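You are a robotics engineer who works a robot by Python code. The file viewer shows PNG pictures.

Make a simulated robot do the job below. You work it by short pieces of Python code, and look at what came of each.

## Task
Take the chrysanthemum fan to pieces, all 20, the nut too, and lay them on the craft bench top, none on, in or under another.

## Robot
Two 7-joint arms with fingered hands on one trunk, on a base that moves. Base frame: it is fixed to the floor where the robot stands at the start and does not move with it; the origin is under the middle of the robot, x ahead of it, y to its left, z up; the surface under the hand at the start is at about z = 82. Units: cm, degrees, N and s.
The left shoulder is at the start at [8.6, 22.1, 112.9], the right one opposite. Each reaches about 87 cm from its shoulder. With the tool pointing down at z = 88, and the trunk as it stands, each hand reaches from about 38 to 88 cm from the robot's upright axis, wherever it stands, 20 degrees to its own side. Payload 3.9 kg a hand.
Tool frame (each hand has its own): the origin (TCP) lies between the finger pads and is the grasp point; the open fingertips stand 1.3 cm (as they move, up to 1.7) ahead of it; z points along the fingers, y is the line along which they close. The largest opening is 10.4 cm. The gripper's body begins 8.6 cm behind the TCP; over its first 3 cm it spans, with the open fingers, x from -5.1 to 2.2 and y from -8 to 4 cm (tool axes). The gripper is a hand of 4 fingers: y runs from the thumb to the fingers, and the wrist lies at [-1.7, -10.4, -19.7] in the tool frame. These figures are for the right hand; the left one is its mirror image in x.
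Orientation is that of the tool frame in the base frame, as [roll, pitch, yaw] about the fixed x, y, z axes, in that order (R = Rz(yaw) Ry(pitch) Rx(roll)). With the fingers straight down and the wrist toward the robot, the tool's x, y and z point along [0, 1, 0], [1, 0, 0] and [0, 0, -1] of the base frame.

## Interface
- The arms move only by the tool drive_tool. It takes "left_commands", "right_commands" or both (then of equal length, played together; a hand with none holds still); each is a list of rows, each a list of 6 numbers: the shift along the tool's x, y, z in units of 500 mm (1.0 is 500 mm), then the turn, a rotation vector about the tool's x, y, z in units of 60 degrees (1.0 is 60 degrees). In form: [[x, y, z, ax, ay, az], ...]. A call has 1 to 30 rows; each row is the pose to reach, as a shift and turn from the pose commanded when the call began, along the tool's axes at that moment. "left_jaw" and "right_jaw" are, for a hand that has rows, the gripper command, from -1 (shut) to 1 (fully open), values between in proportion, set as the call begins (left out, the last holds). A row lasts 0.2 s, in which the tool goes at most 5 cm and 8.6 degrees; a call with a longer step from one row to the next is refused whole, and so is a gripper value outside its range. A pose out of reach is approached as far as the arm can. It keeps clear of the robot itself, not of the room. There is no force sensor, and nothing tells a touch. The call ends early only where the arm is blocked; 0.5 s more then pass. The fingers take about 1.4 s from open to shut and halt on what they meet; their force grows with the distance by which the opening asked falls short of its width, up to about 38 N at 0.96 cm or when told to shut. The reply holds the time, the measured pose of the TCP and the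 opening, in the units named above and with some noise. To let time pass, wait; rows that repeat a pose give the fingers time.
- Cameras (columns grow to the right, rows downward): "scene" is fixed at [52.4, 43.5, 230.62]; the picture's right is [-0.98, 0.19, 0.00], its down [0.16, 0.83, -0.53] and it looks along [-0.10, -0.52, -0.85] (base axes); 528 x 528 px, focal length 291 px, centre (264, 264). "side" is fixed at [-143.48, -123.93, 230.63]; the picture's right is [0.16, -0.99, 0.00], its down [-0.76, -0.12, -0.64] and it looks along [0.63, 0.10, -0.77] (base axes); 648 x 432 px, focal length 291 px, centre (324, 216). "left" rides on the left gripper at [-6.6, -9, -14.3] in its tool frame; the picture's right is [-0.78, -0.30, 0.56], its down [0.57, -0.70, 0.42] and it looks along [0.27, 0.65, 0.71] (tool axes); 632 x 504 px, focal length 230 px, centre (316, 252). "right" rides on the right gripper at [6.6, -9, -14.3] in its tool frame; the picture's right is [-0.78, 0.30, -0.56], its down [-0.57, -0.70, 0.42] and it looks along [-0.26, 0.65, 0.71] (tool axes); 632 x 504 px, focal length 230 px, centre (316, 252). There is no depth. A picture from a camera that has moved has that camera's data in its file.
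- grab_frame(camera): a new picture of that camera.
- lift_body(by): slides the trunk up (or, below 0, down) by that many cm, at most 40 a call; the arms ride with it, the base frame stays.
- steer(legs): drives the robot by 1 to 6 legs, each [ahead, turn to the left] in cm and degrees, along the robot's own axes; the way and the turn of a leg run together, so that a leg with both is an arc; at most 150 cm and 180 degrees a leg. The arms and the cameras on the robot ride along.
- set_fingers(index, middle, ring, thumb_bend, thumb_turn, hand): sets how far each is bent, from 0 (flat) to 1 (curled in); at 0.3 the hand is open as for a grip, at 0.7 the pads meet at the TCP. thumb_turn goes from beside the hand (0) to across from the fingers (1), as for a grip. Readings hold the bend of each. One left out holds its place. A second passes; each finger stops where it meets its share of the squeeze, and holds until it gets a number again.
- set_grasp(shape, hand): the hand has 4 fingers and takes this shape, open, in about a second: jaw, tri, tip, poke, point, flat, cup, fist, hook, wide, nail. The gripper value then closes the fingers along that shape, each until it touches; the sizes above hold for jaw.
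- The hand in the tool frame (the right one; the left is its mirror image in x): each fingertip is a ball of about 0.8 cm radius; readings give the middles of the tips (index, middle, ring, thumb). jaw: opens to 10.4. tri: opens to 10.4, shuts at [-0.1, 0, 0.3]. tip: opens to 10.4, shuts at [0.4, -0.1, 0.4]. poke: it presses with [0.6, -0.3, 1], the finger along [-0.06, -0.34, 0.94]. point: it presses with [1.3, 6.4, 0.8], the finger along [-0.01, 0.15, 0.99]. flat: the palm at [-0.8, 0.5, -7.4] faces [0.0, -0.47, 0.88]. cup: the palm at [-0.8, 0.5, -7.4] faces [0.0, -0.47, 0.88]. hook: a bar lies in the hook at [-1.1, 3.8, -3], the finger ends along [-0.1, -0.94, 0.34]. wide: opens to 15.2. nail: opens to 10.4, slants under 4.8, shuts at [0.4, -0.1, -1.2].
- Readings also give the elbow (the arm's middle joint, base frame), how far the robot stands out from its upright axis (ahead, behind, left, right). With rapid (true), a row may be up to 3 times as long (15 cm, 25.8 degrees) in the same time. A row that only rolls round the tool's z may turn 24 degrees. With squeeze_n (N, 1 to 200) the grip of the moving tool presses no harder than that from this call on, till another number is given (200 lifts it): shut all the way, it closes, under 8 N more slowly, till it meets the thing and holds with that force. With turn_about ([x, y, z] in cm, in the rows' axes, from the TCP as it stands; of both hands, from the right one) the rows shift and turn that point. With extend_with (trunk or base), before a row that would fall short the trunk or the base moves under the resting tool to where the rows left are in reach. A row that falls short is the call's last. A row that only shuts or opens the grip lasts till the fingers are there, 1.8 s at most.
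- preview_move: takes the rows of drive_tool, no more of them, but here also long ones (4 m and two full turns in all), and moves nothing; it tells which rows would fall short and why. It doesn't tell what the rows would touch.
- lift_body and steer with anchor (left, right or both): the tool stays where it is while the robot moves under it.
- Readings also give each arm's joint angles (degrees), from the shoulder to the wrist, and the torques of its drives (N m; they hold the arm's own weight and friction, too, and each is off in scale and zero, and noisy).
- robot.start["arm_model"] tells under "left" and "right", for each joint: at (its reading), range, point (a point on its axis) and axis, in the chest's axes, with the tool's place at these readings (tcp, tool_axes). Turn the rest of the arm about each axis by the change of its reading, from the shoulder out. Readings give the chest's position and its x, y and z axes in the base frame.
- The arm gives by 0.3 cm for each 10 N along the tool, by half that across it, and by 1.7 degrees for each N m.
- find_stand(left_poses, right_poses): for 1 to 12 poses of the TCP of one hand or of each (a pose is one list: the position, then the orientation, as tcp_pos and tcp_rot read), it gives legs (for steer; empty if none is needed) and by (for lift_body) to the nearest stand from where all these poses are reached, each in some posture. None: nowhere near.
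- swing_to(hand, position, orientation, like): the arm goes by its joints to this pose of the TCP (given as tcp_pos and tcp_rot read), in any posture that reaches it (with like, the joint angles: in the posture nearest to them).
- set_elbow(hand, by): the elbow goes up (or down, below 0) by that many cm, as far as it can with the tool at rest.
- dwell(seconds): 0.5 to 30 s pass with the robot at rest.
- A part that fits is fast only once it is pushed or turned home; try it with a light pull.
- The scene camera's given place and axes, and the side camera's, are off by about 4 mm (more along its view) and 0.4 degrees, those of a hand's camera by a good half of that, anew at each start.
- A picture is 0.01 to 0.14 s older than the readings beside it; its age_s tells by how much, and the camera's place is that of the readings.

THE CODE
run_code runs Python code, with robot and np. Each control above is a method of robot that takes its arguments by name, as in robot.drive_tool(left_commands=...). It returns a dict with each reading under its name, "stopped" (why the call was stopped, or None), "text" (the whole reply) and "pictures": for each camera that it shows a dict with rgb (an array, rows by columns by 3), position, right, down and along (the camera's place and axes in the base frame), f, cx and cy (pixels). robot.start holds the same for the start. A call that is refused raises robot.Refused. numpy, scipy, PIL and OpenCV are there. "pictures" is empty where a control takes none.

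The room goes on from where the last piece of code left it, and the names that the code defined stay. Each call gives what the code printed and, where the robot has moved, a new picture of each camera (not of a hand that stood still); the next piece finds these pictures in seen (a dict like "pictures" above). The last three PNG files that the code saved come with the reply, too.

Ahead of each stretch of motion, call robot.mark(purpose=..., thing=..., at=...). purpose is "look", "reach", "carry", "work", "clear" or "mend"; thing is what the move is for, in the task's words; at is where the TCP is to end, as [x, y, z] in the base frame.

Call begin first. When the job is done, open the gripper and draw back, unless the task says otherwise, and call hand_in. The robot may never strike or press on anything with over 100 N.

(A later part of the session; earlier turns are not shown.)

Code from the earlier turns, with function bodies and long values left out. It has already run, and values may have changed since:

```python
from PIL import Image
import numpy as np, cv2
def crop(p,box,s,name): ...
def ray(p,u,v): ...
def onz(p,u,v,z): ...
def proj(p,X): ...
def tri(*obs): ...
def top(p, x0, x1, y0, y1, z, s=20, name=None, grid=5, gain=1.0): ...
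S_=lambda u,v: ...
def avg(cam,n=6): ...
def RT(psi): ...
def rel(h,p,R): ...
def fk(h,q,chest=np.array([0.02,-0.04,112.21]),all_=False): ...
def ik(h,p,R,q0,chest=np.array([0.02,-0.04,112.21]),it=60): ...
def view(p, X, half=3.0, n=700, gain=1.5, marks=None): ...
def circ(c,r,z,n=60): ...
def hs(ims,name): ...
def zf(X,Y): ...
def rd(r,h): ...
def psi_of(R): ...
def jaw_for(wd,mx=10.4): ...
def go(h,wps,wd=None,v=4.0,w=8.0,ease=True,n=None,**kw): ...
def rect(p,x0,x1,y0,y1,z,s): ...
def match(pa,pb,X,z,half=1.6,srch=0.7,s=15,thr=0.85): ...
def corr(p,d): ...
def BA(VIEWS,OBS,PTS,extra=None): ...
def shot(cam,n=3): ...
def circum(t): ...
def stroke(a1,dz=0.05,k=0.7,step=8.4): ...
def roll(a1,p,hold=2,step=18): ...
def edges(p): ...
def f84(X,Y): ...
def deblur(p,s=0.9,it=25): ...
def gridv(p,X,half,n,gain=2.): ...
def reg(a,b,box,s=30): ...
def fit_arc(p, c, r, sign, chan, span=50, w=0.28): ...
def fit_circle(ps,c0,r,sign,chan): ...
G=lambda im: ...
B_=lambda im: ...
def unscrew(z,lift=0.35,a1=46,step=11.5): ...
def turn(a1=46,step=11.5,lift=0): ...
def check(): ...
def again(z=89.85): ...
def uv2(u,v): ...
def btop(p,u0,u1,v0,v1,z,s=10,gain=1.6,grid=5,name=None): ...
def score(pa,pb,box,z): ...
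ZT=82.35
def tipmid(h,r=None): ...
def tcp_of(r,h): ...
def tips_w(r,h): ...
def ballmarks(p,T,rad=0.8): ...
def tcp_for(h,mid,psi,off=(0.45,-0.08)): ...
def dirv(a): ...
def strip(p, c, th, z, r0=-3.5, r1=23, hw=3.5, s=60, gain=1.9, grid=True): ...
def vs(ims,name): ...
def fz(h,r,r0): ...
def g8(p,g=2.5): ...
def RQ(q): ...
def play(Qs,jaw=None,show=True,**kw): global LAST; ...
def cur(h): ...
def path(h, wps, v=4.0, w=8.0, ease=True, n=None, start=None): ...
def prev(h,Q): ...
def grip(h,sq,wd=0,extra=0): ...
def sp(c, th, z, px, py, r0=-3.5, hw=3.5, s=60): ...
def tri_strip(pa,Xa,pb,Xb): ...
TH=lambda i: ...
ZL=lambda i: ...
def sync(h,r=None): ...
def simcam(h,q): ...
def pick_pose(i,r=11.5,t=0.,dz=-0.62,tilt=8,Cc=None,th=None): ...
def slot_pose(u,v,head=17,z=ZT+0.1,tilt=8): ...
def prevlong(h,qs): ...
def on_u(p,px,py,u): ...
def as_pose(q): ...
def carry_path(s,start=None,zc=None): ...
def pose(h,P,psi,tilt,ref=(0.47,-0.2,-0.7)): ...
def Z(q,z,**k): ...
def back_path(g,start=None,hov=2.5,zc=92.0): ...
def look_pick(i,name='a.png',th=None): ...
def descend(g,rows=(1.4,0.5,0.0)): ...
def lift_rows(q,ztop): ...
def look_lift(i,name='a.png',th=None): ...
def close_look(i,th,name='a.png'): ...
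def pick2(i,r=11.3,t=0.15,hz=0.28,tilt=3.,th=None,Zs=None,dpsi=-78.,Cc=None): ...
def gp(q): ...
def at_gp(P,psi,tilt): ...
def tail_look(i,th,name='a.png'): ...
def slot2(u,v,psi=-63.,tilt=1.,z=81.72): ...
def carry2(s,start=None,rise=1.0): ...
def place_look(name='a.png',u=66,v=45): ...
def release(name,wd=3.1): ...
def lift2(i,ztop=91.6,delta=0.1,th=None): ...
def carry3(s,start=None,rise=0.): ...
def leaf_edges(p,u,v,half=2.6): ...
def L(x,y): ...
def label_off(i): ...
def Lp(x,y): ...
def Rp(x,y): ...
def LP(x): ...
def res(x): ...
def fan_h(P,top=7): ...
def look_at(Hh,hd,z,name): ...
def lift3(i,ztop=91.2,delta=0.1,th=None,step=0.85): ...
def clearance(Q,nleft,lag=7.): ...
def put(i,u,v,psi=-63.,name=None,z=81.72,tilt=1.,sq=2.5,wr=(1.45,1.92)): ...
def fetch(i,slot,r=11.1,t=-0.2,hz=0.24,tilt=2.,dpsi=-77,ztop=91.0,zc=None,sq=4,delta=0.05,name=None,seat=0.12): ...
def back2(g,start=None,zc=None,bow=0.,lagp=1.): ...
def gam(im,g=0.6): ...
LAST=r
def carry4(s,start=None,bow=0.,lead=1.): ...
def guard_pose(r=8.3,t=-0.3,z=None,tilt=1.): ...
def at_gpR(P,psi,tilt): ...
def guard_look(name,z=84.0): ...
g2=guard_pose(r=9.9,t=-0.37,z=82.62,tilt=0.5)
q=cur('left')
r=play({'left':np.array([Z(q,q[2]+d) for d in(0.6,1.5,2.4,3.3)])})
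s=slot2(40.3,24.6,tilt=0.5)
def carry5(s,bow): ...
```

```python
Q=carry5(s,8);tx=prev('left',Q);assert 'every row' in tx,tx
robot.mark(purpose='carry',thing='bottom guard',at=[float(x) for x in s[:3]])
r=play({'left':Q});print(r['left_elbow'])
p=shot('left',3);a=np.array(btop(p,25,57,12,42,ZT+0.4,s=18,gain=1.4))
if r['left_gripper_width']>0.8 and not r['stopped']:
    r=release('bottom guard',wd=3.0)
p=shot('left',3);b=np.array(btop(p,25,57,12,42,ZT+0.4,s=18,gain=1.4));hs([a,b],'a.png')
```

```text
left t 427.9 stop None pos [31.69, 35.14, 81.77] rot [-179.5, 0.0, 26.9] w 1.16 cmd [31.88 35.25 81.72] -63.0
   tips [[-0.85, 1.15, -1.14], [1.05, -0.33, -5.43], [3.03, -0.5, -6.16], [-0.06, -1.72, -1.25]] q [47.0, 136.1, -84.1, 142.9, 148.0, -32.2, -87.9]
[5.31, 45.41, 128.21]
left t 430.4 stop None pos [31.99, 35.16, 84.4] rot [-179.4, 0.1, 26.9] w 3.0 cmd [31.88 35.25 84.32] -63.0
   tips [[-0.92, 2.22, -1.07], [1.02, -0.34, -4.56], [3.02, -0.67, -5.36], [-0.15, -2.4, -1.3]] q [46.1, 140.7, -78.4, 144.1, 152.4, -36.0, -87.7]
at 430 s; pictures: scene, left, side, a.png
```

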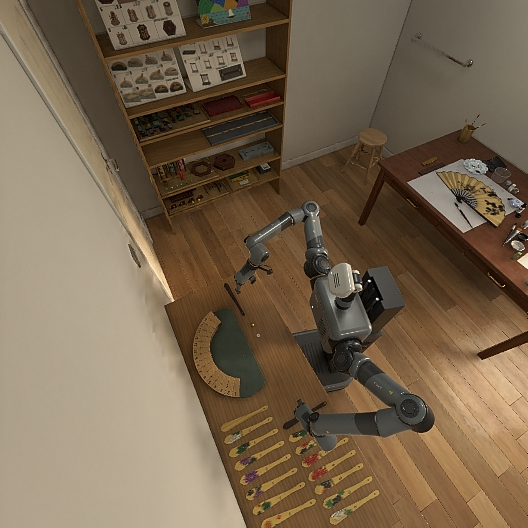

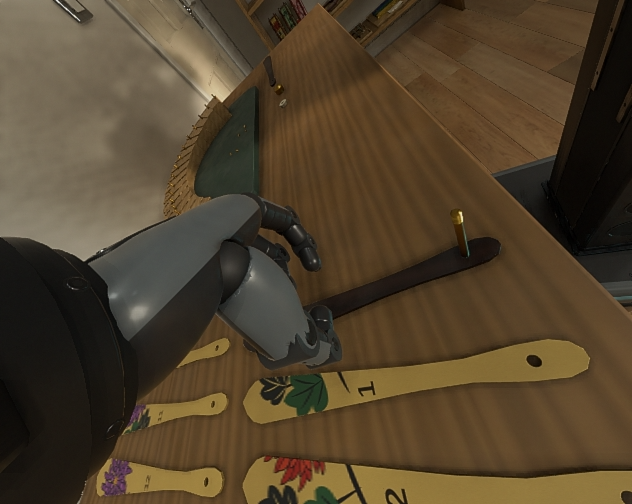

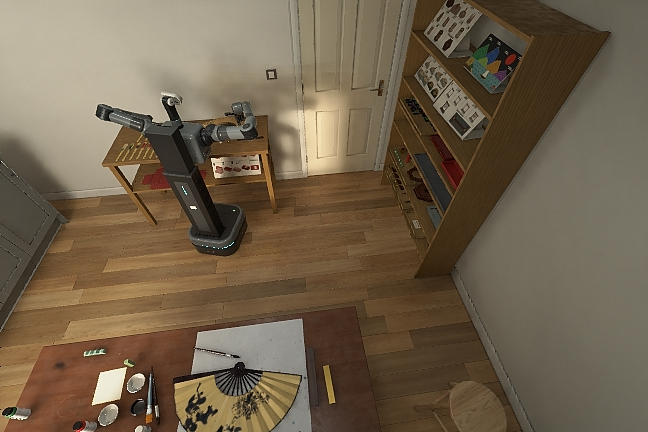

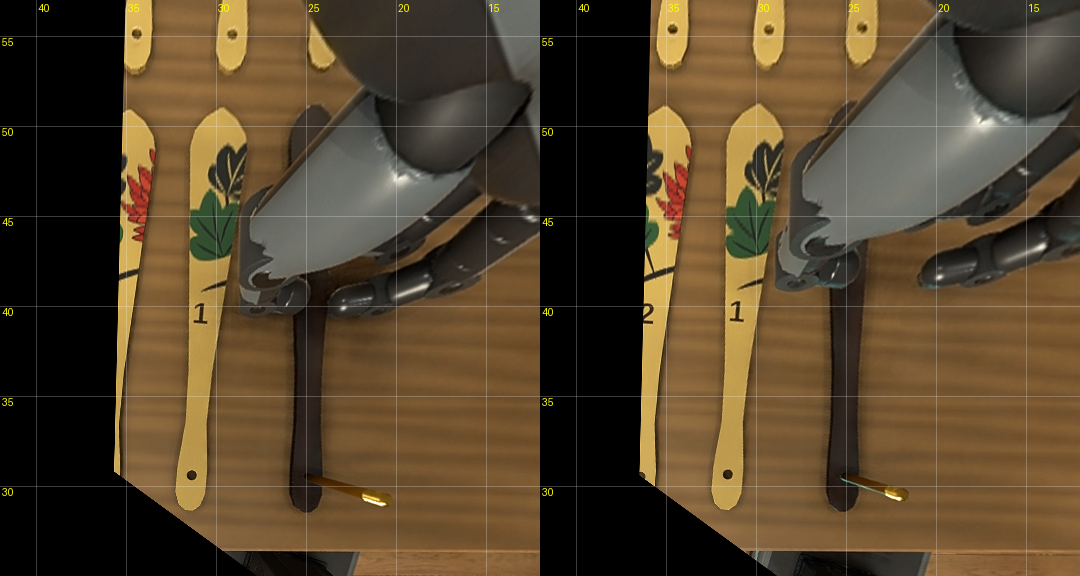

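```python
pr=shot('right',8)
q=cur('left')
def to_washer(psi,bow=7,zend=84.5,uv=(42,-18.5)):
    g=slot2(*uv,psi,0.,zend);d=g[:2]-q[:2];L=np.linalg.norm(d);n=np.array([-d[1],d[0]])/L
    def at(f,z,v=4.6):
        P=q[:2]+d*f+n*bow*np.sin(np.pi*f);return(P[0],P[1],z,q[3]+(g[3]-q[3])*f,q[4]+(g[4]-q[4])*f,v)
    return g,path('left',[at(.2,86),at(.5,87),at(.8,86.3),at(1,zend,3)],w=7.5)
for psi in(-110,-90,-73,-55,-35):
    for bow in(6,10):
        g,Q=to_washer(psi,bow);s=slot2(42.5,-12.5,psi,0.,81.8);s2=slot2(43.5,-14,psi,0.,81.8)
        print(psi,bow,len(Q),prevlong('left',list(Q)+[Z(g,81.7),Z(g,83),Z(s,83),s])[:140])
```

```text
-110 6 13 every row is in reach
-110 10 13 every row is in reach
-90 6 13 every row is in reach
-90 10 13 every row is in reach
-73 6 12 left hand would fall short: row 9, 10, 11, 12, 13, 14, 15, 16 (row 9: joint 1, 2 at its end (1 is at the shoulder); short by 2.5 cm and 1.0 
-73 10 13 every row is in reach
-55 6 12 left hand would fall short: row 9, 10, 11, 12, 13, 14, 15, 16 (row 9: joint 1, 2 at its end (1 is at the shoulder); short by 2.1 cm and 0.0 
-55 10 13 every row is in reach
-35 6 12 left hand would fall short: row 2, 3, 4, 5, 6, 7, 8, 9, 10, 11, 12, 13, 14, 15, 16 (row 2: joint 4, 5 at its end (1 is at the shoulder); sho
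-35 10 13 left hand would fall short: row 9, 10, 11, 12, 13, 14, 15, 16, 17 (row 9: joint 1, 2 at its end (1 is at the shoulder); short by 0.7 cm and
at 430 s; pictures: scene, side
```

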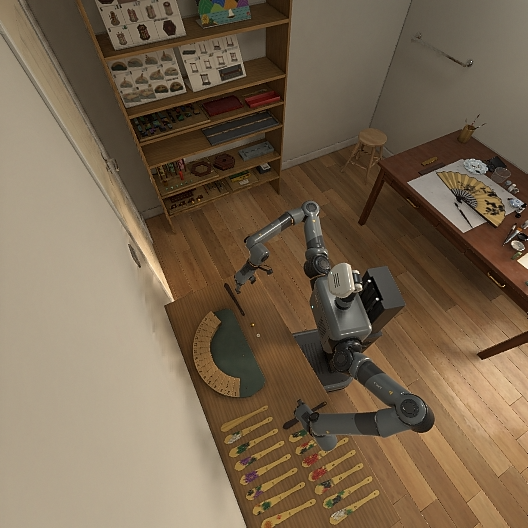

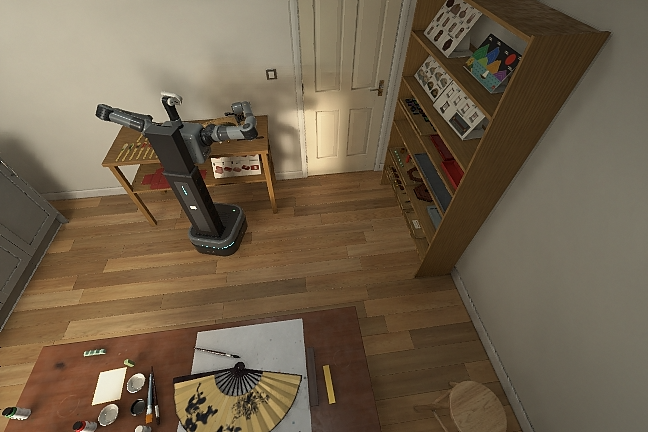

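```python
g,Q=to_washer(-90,6,zend=84.2,uv=(44.0,-15.8));tx=prev('left',Q);assert 'every row' in tx,tx
print(Q.round(1))
robot.mark(purpose='reach',thing='washers',at=[float(x) for x in slot2(42,-18.5,-90,0.,81.95)[:3]])
r=play({'left':Q});print(r['left_elbow'])
p=shot('left',16);pr=shot('right',10)
Wp=np.r_[uv2(42,-18.5),82.6]
a=view(p,Wp,1.6,640,gain=1.2)['rgb'];b=view(p,np.r_[uv2(42,-24.5),82.9],1.9,640,gain=1.2)['rgb']
hs([a,b],'a.png');print(proj(p,Wp),p['position'])
```

```text
[[ 33.5  33.8  84.8 -64.3   0.5]
 [ 36.6  30.8  85.7 -66.9   0.4]
 [ 39.4  27.6  86.2 -69.6   0.4]
 [ 42.2  24.   86.7 -72.4   0.3]
 [ 44.4  20.3  87.  -75.3   0.3]
 [ 45.7  16.2  87.  -78.2   0.2]
 [ 46.8  11.7  86.7 -81.2   0.2]
 [ 47.3   7.4  86.4 -83.9   0.1]
 [ 47.4   4.   86.  -86.    0.1]
 [ 47.3   1.   85.4 -87.9   0. ]
 [ 47.2  -1.5  84.6 -89.4   0. ]
 [ 47.1  -2.5  84.2 -90.   -0. ]]
left t 433.3 stop None pos [47.17, -2.67, 84.13] rot [179.9, 0.3, 0.3] w 3.0 cmd [47.15 -2.55 84.2 ] -90.0
   tips [[-0.92, 2.22, -1.07], [1.02, -0.34, -4.56], [3.02, -0.67, -5.36], [-0.15, -2.4, -1.3]] q [48.3, 50.0, -57.5, 126.8, 75.5, -61.1, -11.8]
[33.78, 39.67, 101.43]
[331.51804669 264.80021615] [40.61245183  6.69907045 98.54026081]
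at 433 s; pictures: scene, left, side, a.png
```

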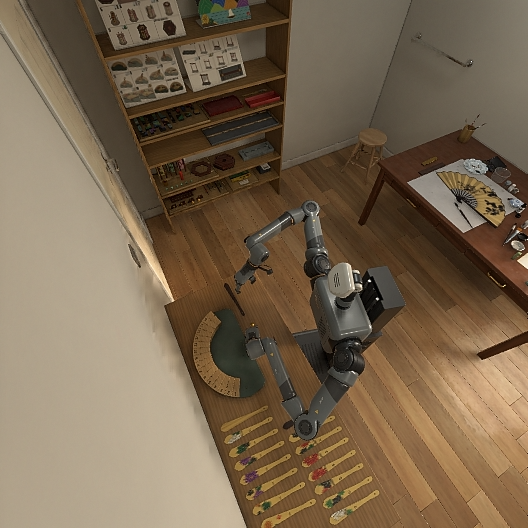

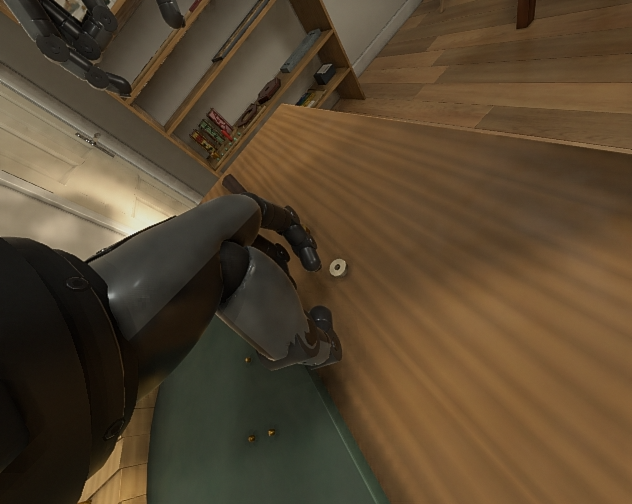

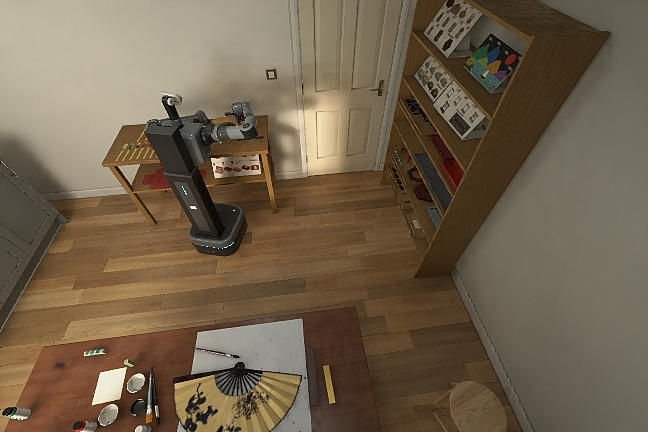

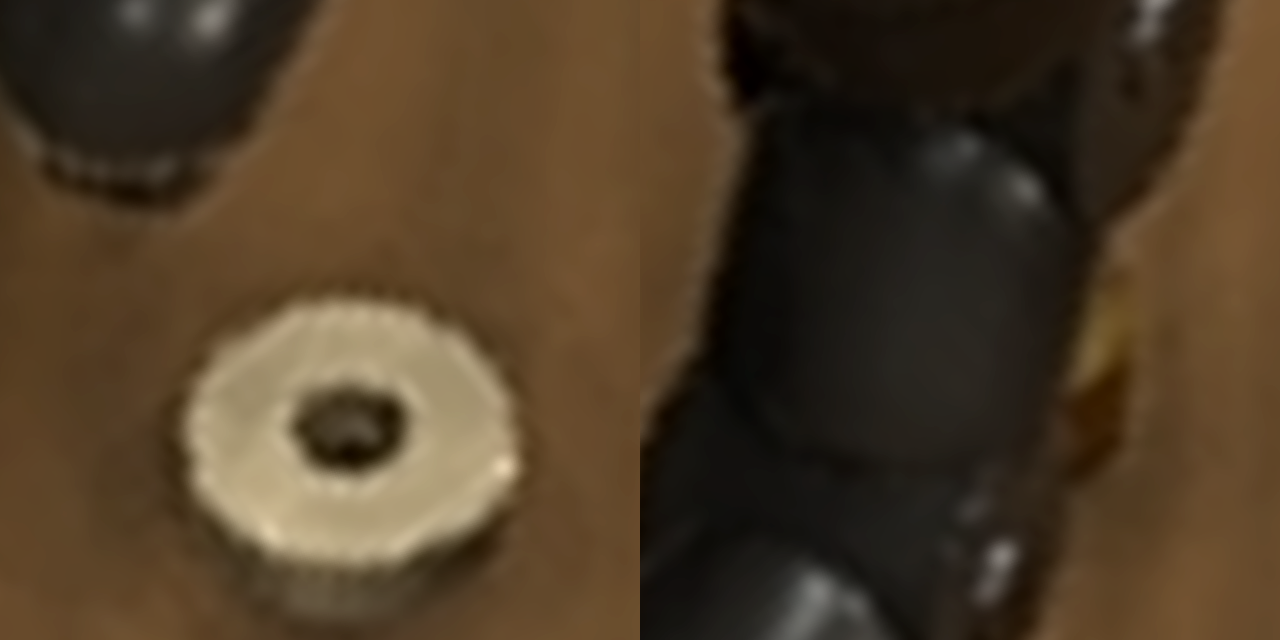

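```python
Wt=onz(p,338,267,82.8);print(Wt,Wt[:2]@dirv(17),Wt[:2]@dirv(107))
p=shot('left',30)
a=gam(view(p,Wt-[0,0,0.2],1.25,600,gain=1.5)['rgb'],0.8)
raw=np.clip(p['rgb'][252:284,322:354]*1.5,0,255).astype(np.uint8)
b=gam(cv2.resize(raw,(600,600),interpolation=cv2.INTER_NEAREST),0.8)
pr=shot('right',20);c=gam(view(deblur(pr),Wt-[0,0,0.2],1.5,600,gain=1.3)['rgb'],0.8)
hs([a,b,c],'a.png')
# profile down the near wall
o=np.array(p['position']);e=(o-Wt)[:2];e/=np.linalg.norm(e);a0=np.degrees(np.arctan2(e[1],e[0]))
for z in np.arange(82.95,82.15,-0.05):
    pts=np.array([np.r_[Wt[:2]+0.8*dirv(a0+a),z] for a in range(-30,31,3)]);uv=proj(p,pts).astype(np.float32)-.5
    print(round(z,2),cv2.remap(p['rgb'].astype(np.float32),uv[None,:,0],uv[None,:,1],cv2.INTER_LINEAR)[0].mean(0).round(0))
```

```text
[45.0630872  -4.66649494 82.8       ] 41.72969352689566 -17.637762932361102
82.95 [149. 135. 107.]
82.9 [135. 121.  94.]
82.85 [115. 102.  77.]
82.8 [96. 83. 60.]
82.75 [82. 70. 48.]
82.7 [75. 63. 42.]
82.65 [72. 60. 40.]
82.6 [71. 59. 40.]
82.55 [71. 58. 40.]
82.5 [71. 58. 40.]
82.45 [70. 57. 39.]
82.4 [68. 54. 37.]
82.35 [66. 51. 34.]
82.3 [64. 49. 31.]
82.25 [64. 48. 30.]
82.2 [65. 48. 30.]
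at 433 s; pictures: a.png
```

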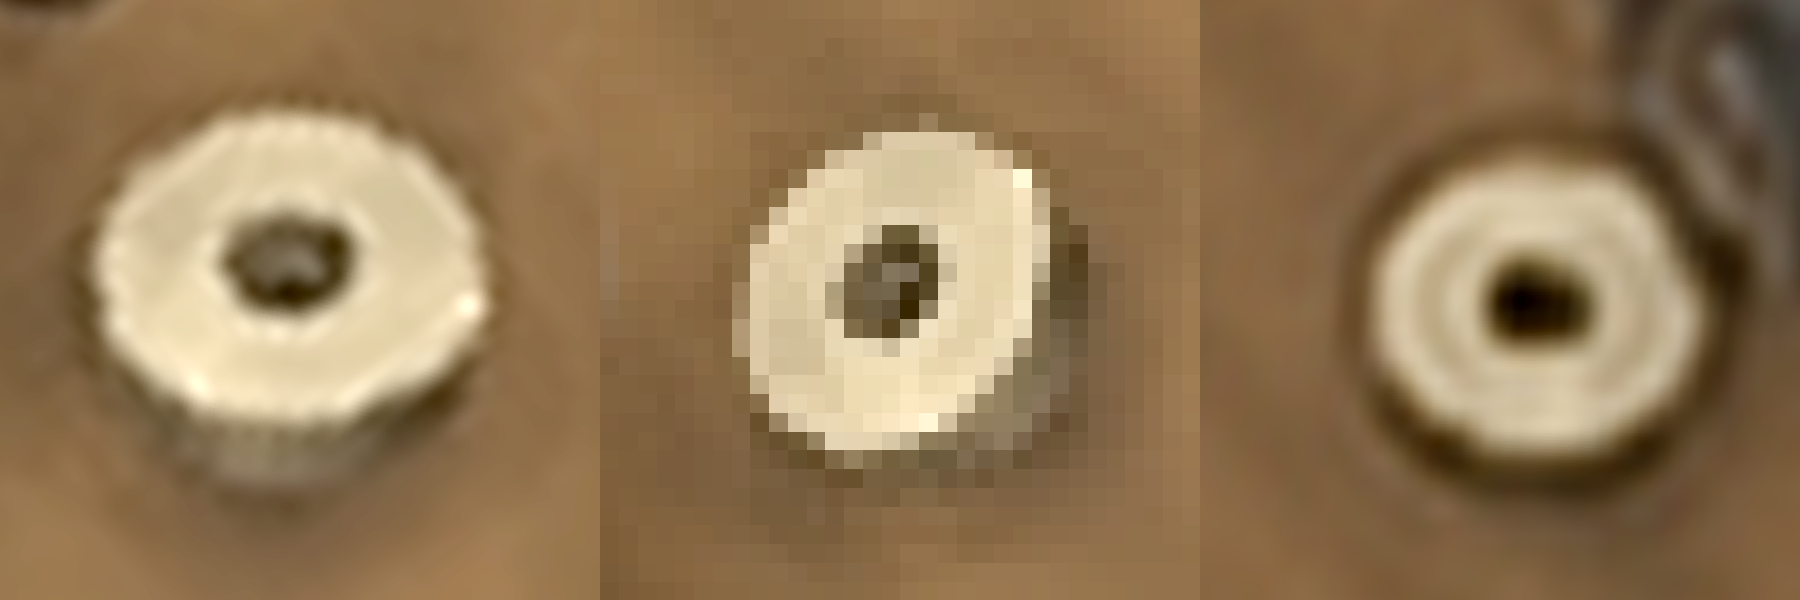

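```python
Wc=np.array([45.05,-4.58])
REFW=(0.42,-0.28,-0.6)
def wpose(xy,z,psi=-90.,tilt=-0.5):
    q=pose('left',np.r_[xy,0],psi,tilt,REFW);q[2]=z;return q
g=wpose(Wc,81.95)
Q=path('left',[tuple(wpose(Wc+[0.15,0.15],83.4))+(1.8,),tuple(Z(g,82.4))+(1.0,),tuple(g)+(0.6,)]);tx=prev('left',Q);assert 'every row' in tx,tx
r=play({'left':Q})
def wlook(name,X=None):
    p=shot('left',8);pr=shot('right',10);X=np.r_[Wc,82.7] if X is None else X
    a=gam(view(p,X,2.6,640,gain=1.4)['rgb'],0.85);c=gam(view(deblur(pr),X,3.2,640,gain=1.3)['rgb'],0.8);hs([a,c],name);return p,pr
p,pr=wlook('a.png')
def washer_px(p,guess,rad=16):
    u0,v0=np.round(guess).astype(int);im=p['rgb'][v0-rad:v0+rad,u0-rad:u0+rad].astype(float);m=(im[...,2]>85)&(im[...,0]>130)
    n,lab,st,ce=cv2.connectedComponentsWithStats(m.astype(np.uint8));k=1+np.argmax(st[1:,4]);pts=np.argwhere(lab==k)[:,::-1].astype(np.float32)
    el=cv2.fitEllipse(cv2.convexHull(pts));return np.array(el[0])+[u0-rad+.5,v0-rad+.5],el[1]
uv,ax=washer_px(p,proj(p,np.r_[Wc,82.8]));print(uv,ax)
P_,R_=tcp_of(LAST,'left')
zt=82.8+(P_[2]-81.95)
X=onz(p,*uv,zt);print('washer in tool frame',R_.inv().apply(X-P_).round(2),X.round(2))
for k in(0,3): print(proj(p,tips_w(LAST,'left')[k]+[0,0,0.3]).round(1))
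```

```text
left t 434.5 stop None pos [45.48, -5.08, 81.95] rot [179.3, -0.1, 0.3] w 3.0 cmd [45.47 -4.87 81.95] -90.0
   tips [[-0.92, 2.22, -1.07], [1.02, -0.34, -4.56], [3.02, -0.67, -5.36], [-0.15, -2.4, -1.3]] q [46.9, 46.3, -61.6, 126.6, 68.3, -59.2, -8.5]
[322.36377144 289.82181168] (6.2999186515808105, 15.374228477478027)
washer in tool frame [-0.85 -0.53 -0.86] [44.63 -4.54 82.8 ]
[308.7 259.4]
[317.  314.6]
at 435 s; pictures: scene, left, side, a.png
```

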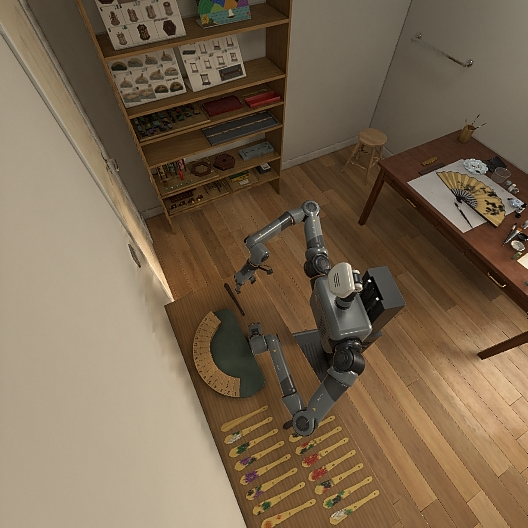

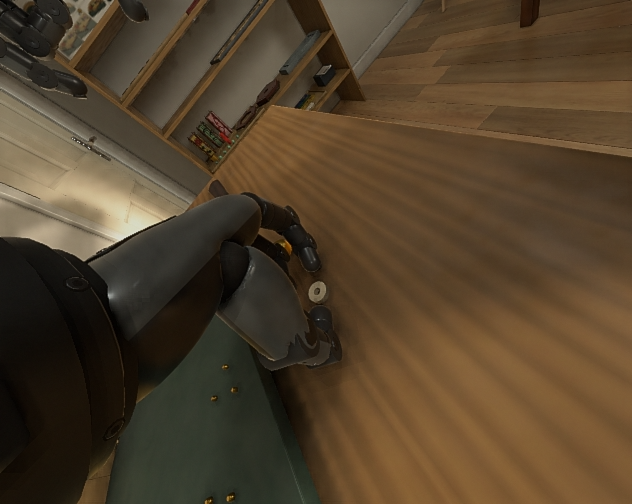

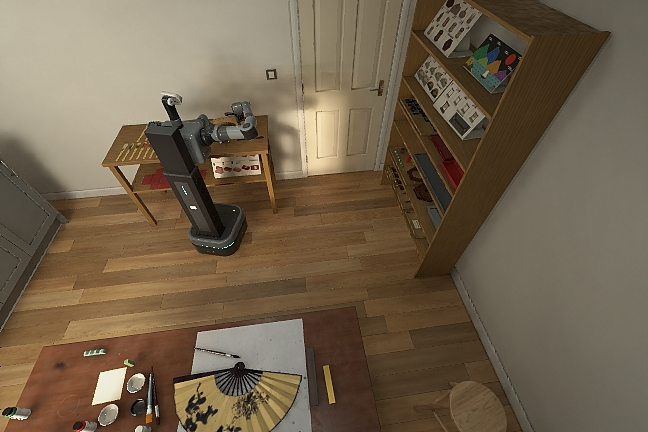

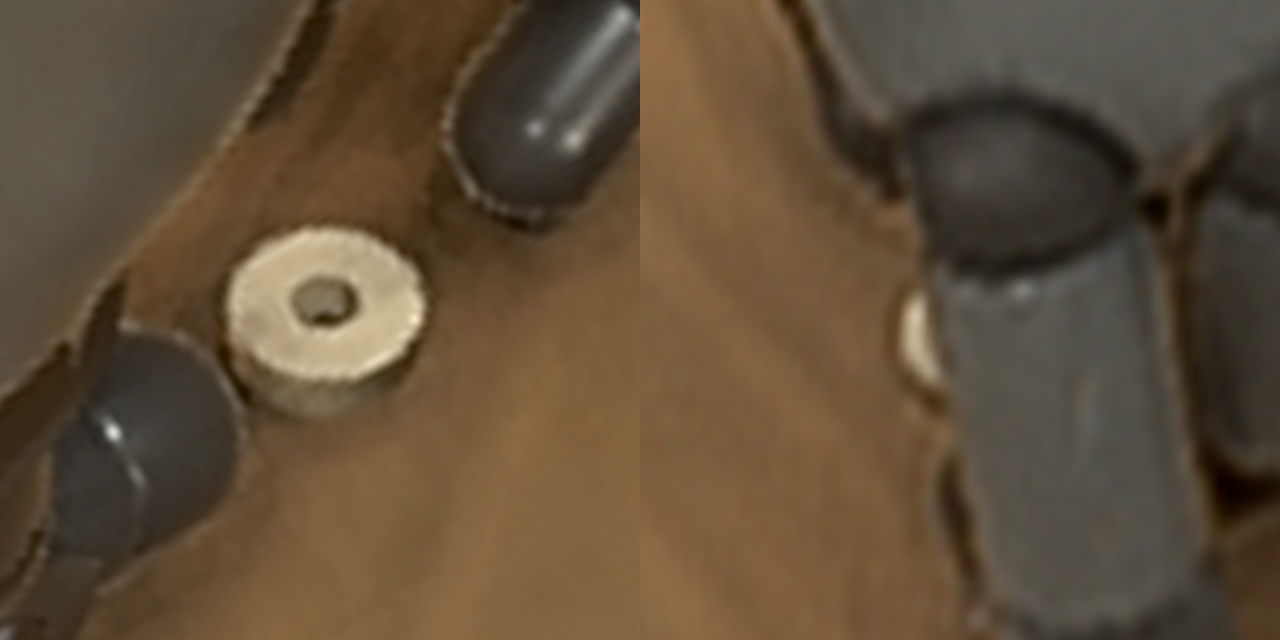

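```python
r=play({'left':np.array([g]*9)},{'left':-1.},squeeze_n=3)
p,pr=wlook('a.png')
if r['left_gripper_width']>0.6:
    robot.mark(purpose='carry',thing='upper washer',at=[float(x) for x in slot2(42.5,-12.5,-90,0.,81.85)[:3]])
    r=play({'left':np.array([Z(g,g[2]+d) for d in(0.3,0.9,1.6)])})
    p,pr=wlook('b.png',np.r_[Wc,83.4])
```

```text
left t 437.5 stop None pos [45.48, -5.07, 82.0] rot [179.3, -0.1, 0.3] w 0.43 cmd [45.47 -4.87 81.95] -90.0
   tips [[-0.76, 0.81, -1.08], [1.08, -0.33, -5.07], [3.01, -0.69, -5.88], [0.06, -1.58, -1.19]] q [46.9, 46.3, -61.6, 126.7, 68.4, -59.2, -8.4]
at 438 s; pictures: scene, left, side, a.png
```

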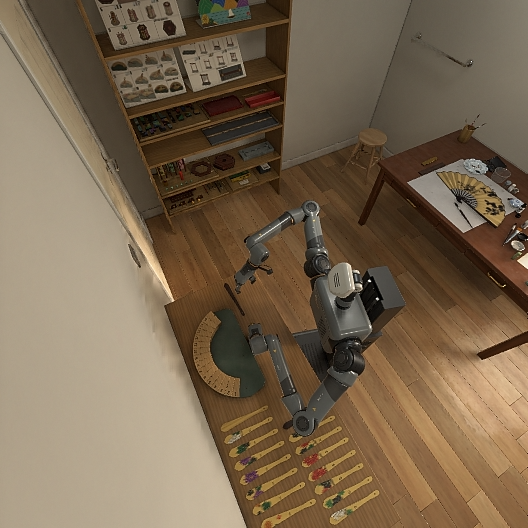

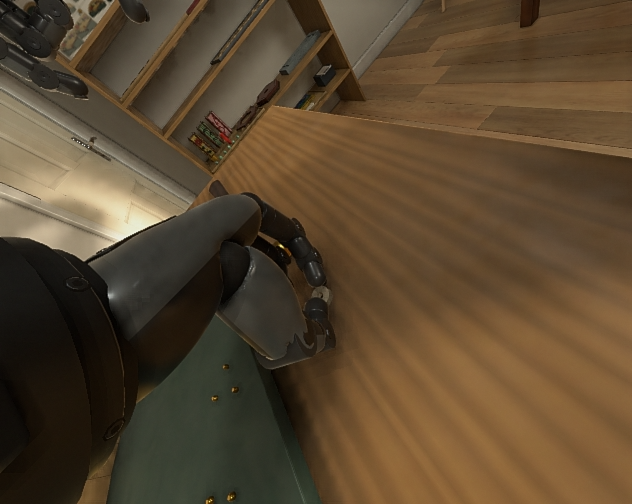

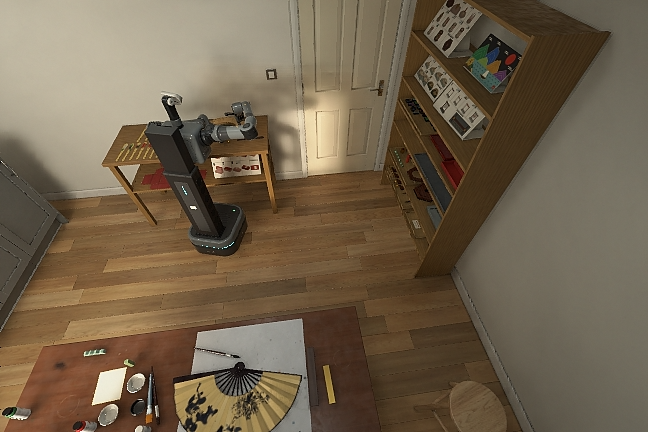

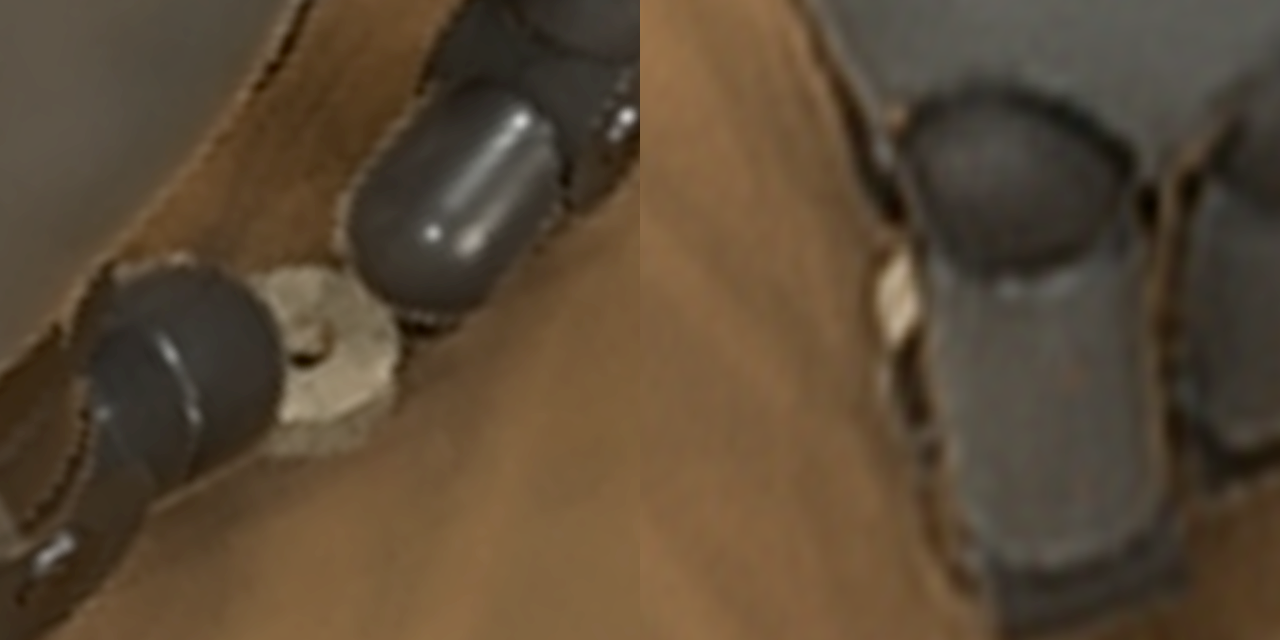

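```python
robot.mark(purpose='carry',thing='upper washer',at=[float(x) for x in slot2(42.5,-12.5,-90,0.,81.85)[:3]])
r=play({'left':np.array([Z(g,g[2]+d) for d in(0.2,0.6,1.2)])})
p,pr=wlook('b.png',np.r_[Wc,83.2])
```

```text
left t 438.5 stop None pos [45.31, -4.94, 83.07] rot [179.3, -0.1, 0.2] w 0.45 cmd [45.47 -4.87 83.15] -90.0
   tips [[-0.76, 0.81, -1.08], [1.08, -0.33, -5.07], [3.01, -0.69, -5.88], [0.06, -1.58, -1.19]] q [47.6, 46.7, -60.7, 127.6, 69.4, -60.1, -7.7]
at 439 s; pictures: scene, left, side, b.png
```

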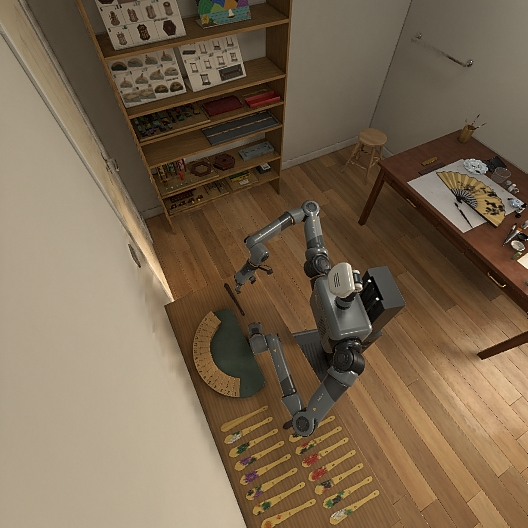

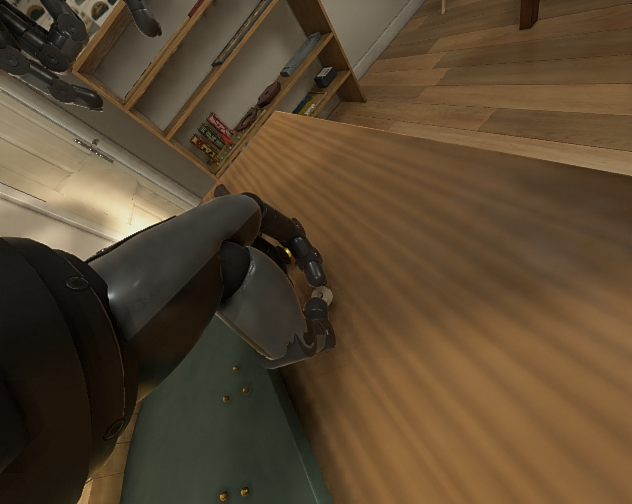

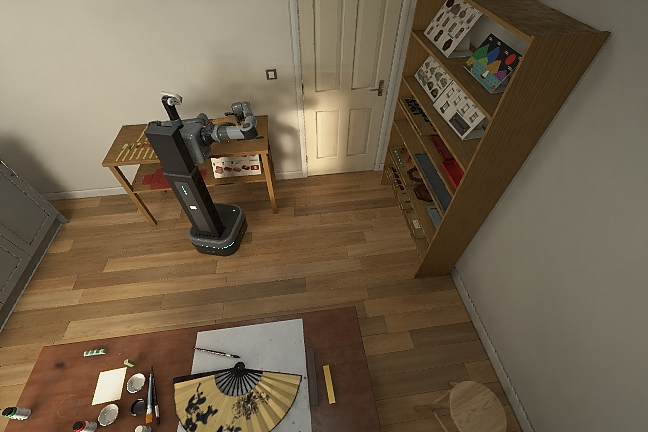

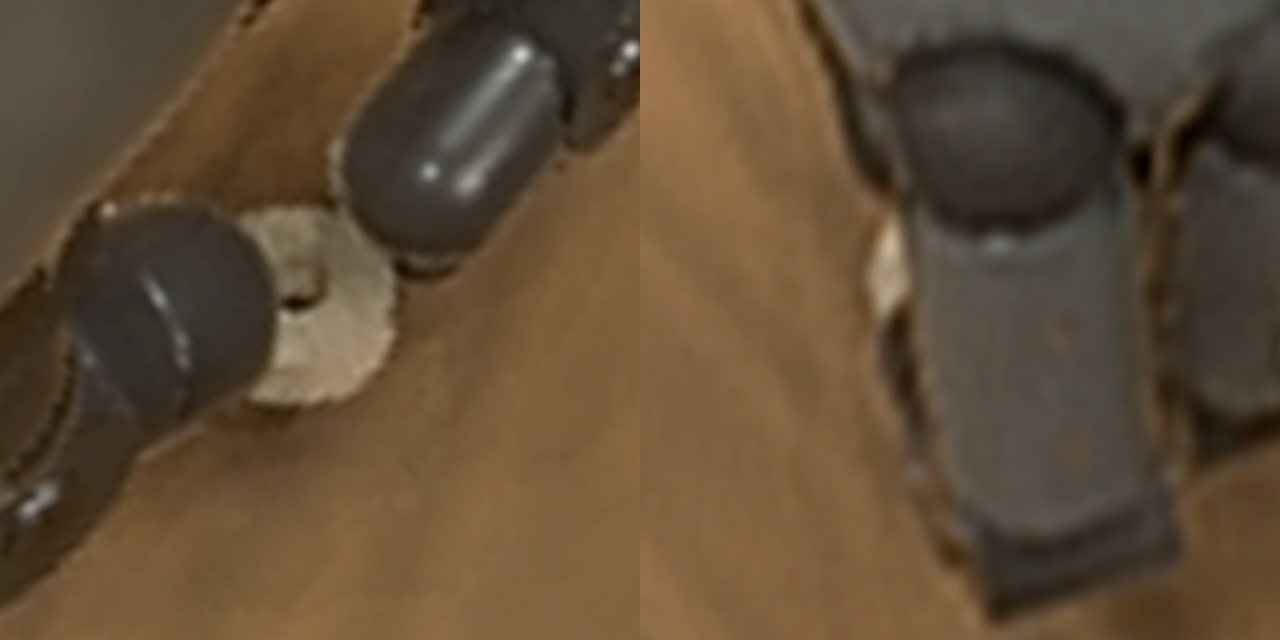

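```python
ps=shot('scene',24);pd_=shot('side',24);p=shot('left',12)
def crop(p,x0,y0,x1,y1,k,g=1.3): return cv2.resize(np.clip(p['rgb'][y0:y1,x0:x1]*g,0,255).astype(np.uint8),None,fx=k,fy=k,interpolation=cv2.INTER_LANCZOS4)
Image.fromarray(crop(ps,90,0,260,120,8)).save('a.png')
hs([crop(pd_,410,0,530,145,5),crop(p,0,0,145,145,5,1.8)],'b.png')
```

```text
at 439 s; pictures: a.png, b.png
```

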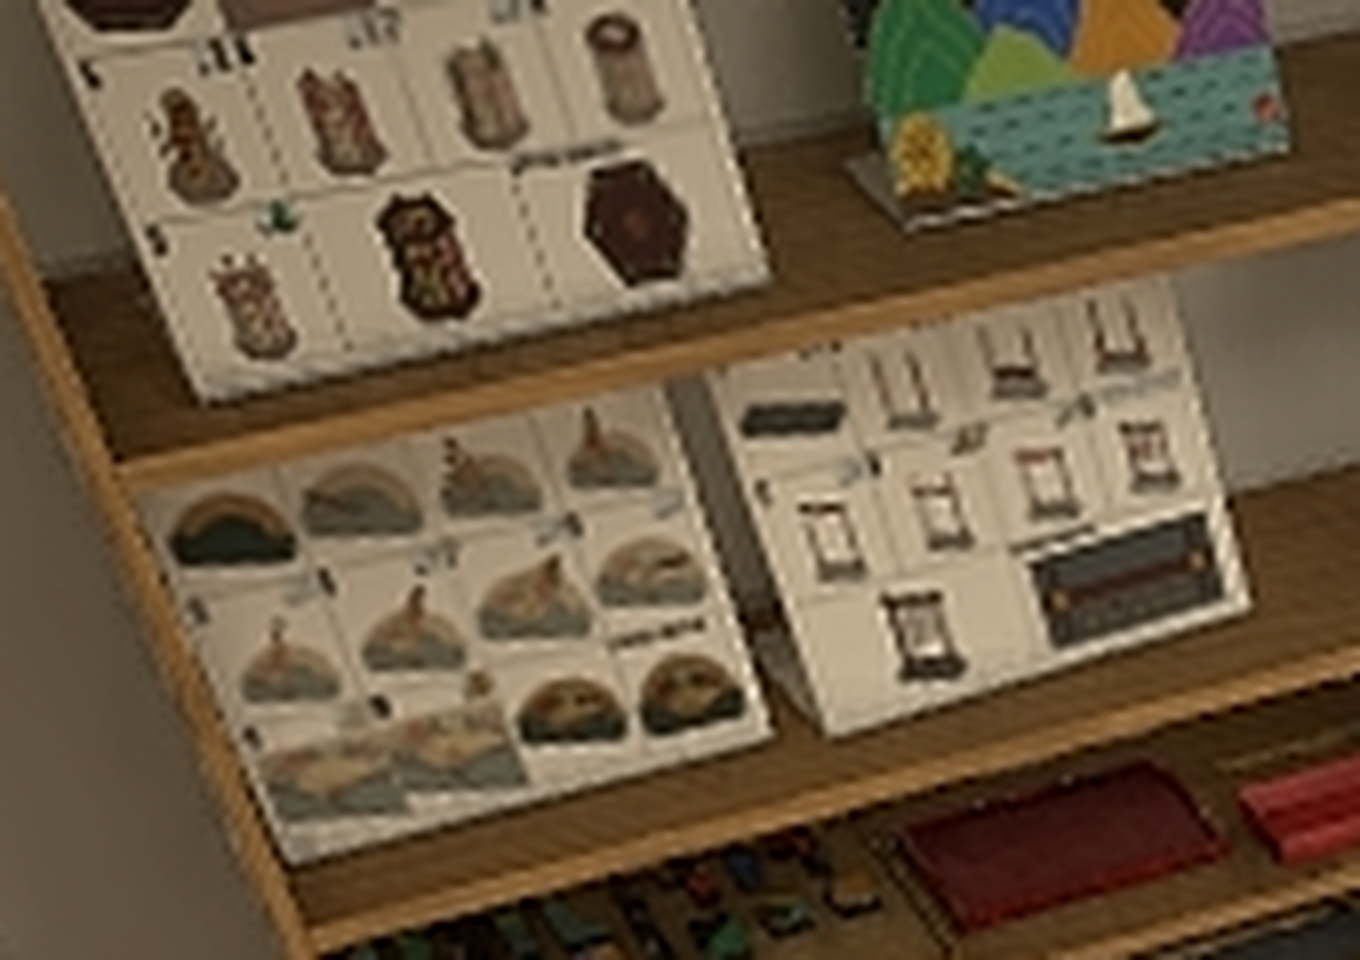

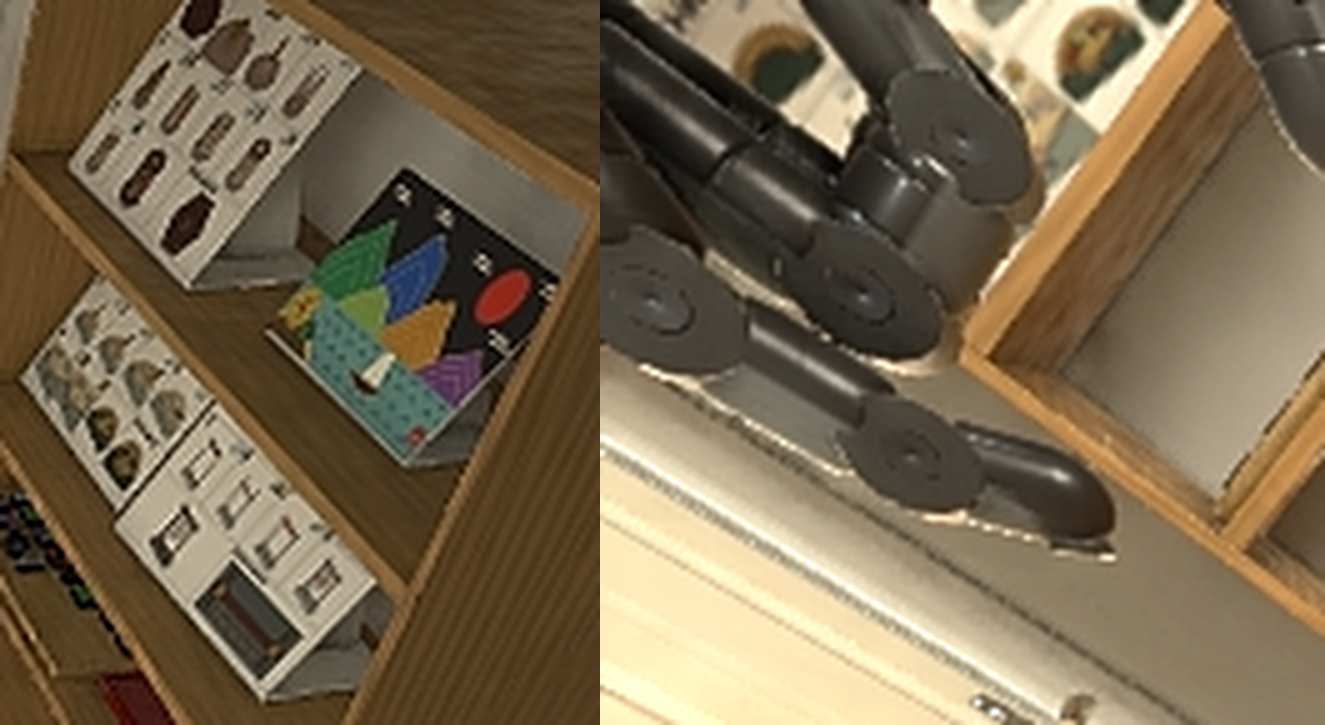

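```python
robot.mark(purpose='carry',thing='washer',at=[float(x) for x in Z(g,81.9)[:3]])
r=play({'left':np.array([Z(g,z) for z in(82.6,82.15,81.9)])})
r=release('washer',wd=3.0)
p=shot('left',6);pr=shot('right',8)
a=gam(view(p,np.r_[Wc,83.2],3.5,600,gain=1.4)['rgb'],0.85);c=gam(view(deblur(pr),np.r_[Wc+[1,-2.5],83],7,600,gain=1.3)['rgb'],0.8);hs([a,c],'a.png')
```

```text
left t 439.5 stop None pos [45.44, -4.89, 81.97] rot [179.3, -0.1, 0.3] w 0.46 cmd [45.47 -4.87 81.9 ] -90.0
   tips [[-0.84, 0.9, -1.05], [1.09, -0.34, -5.2], [2.96, -0.62, -5.98], [0.06, -1.58, -1.19]] q [46.7, 46.4, -61.6, 126.8, 68.2, -59.2, -8.4]
left t 441.8 stop None pos [45.49, -4.82, 84.36] rot [179.3, -0.1, 0.3] w 2.96 cmd [45.47 -4.87 84.5 ] -90.0
   tips [[-0.92, 2.16, -1.08], [1.15, -0.27, -4.59], [3.03, -0.67, -5.37], [-0.05, -2.43, -1.24]] q [48.5, 47.3, -59.2, 128.4, 71.1, -61.2, -7.2]
at 442 s; pictures: scene, left, side, a.png
```

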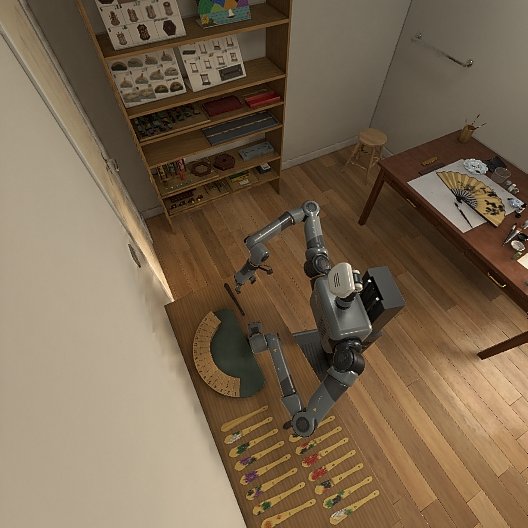

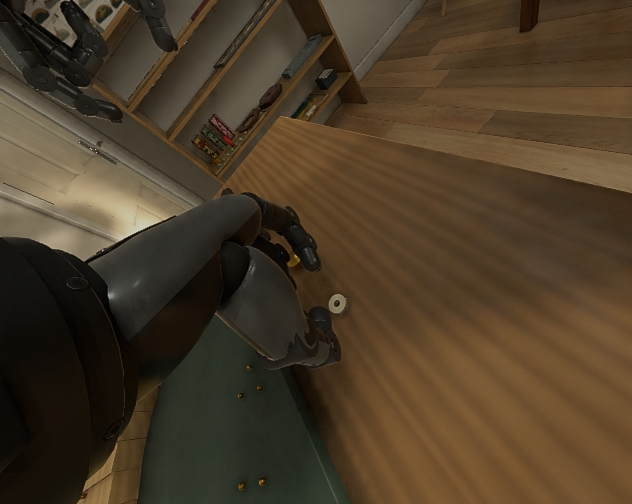

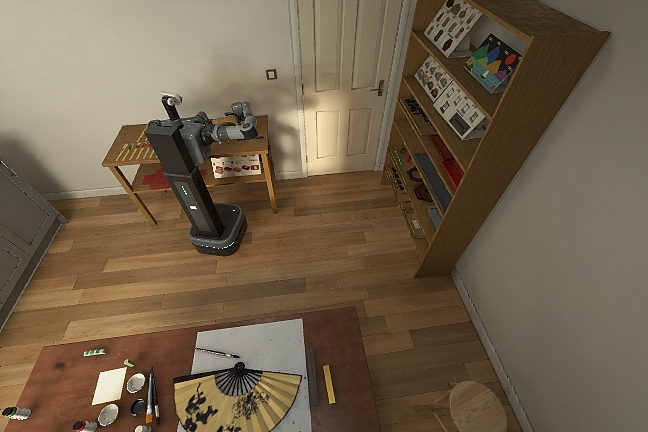

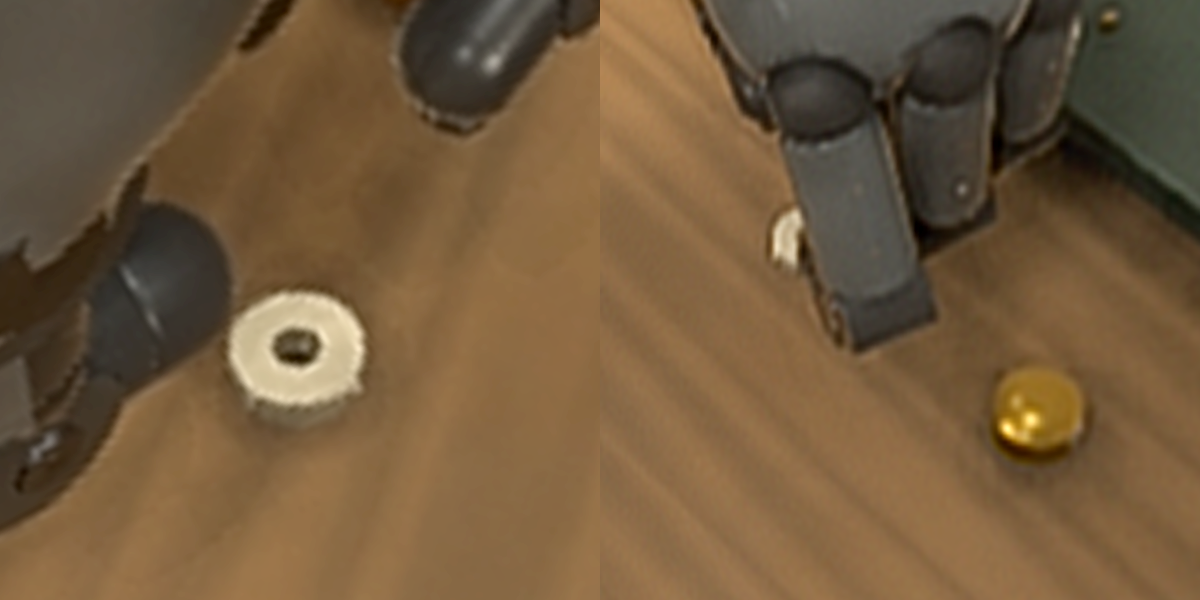

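```python
print(cur('left'), cur('right'))
btop(shot('scene',4),20,85,-60,76,ZT,s=9,gain=1.4,name='a.png')
```

```text
[ 45.47        -4.86522526  84.5        -90.          -0.5       ] [ 4.80405674e+01 -2.51205101e+01  9.99113303e+01  2.18000000e+01
  1.40453810e-14]
at 442 s; pictures: a.png
```

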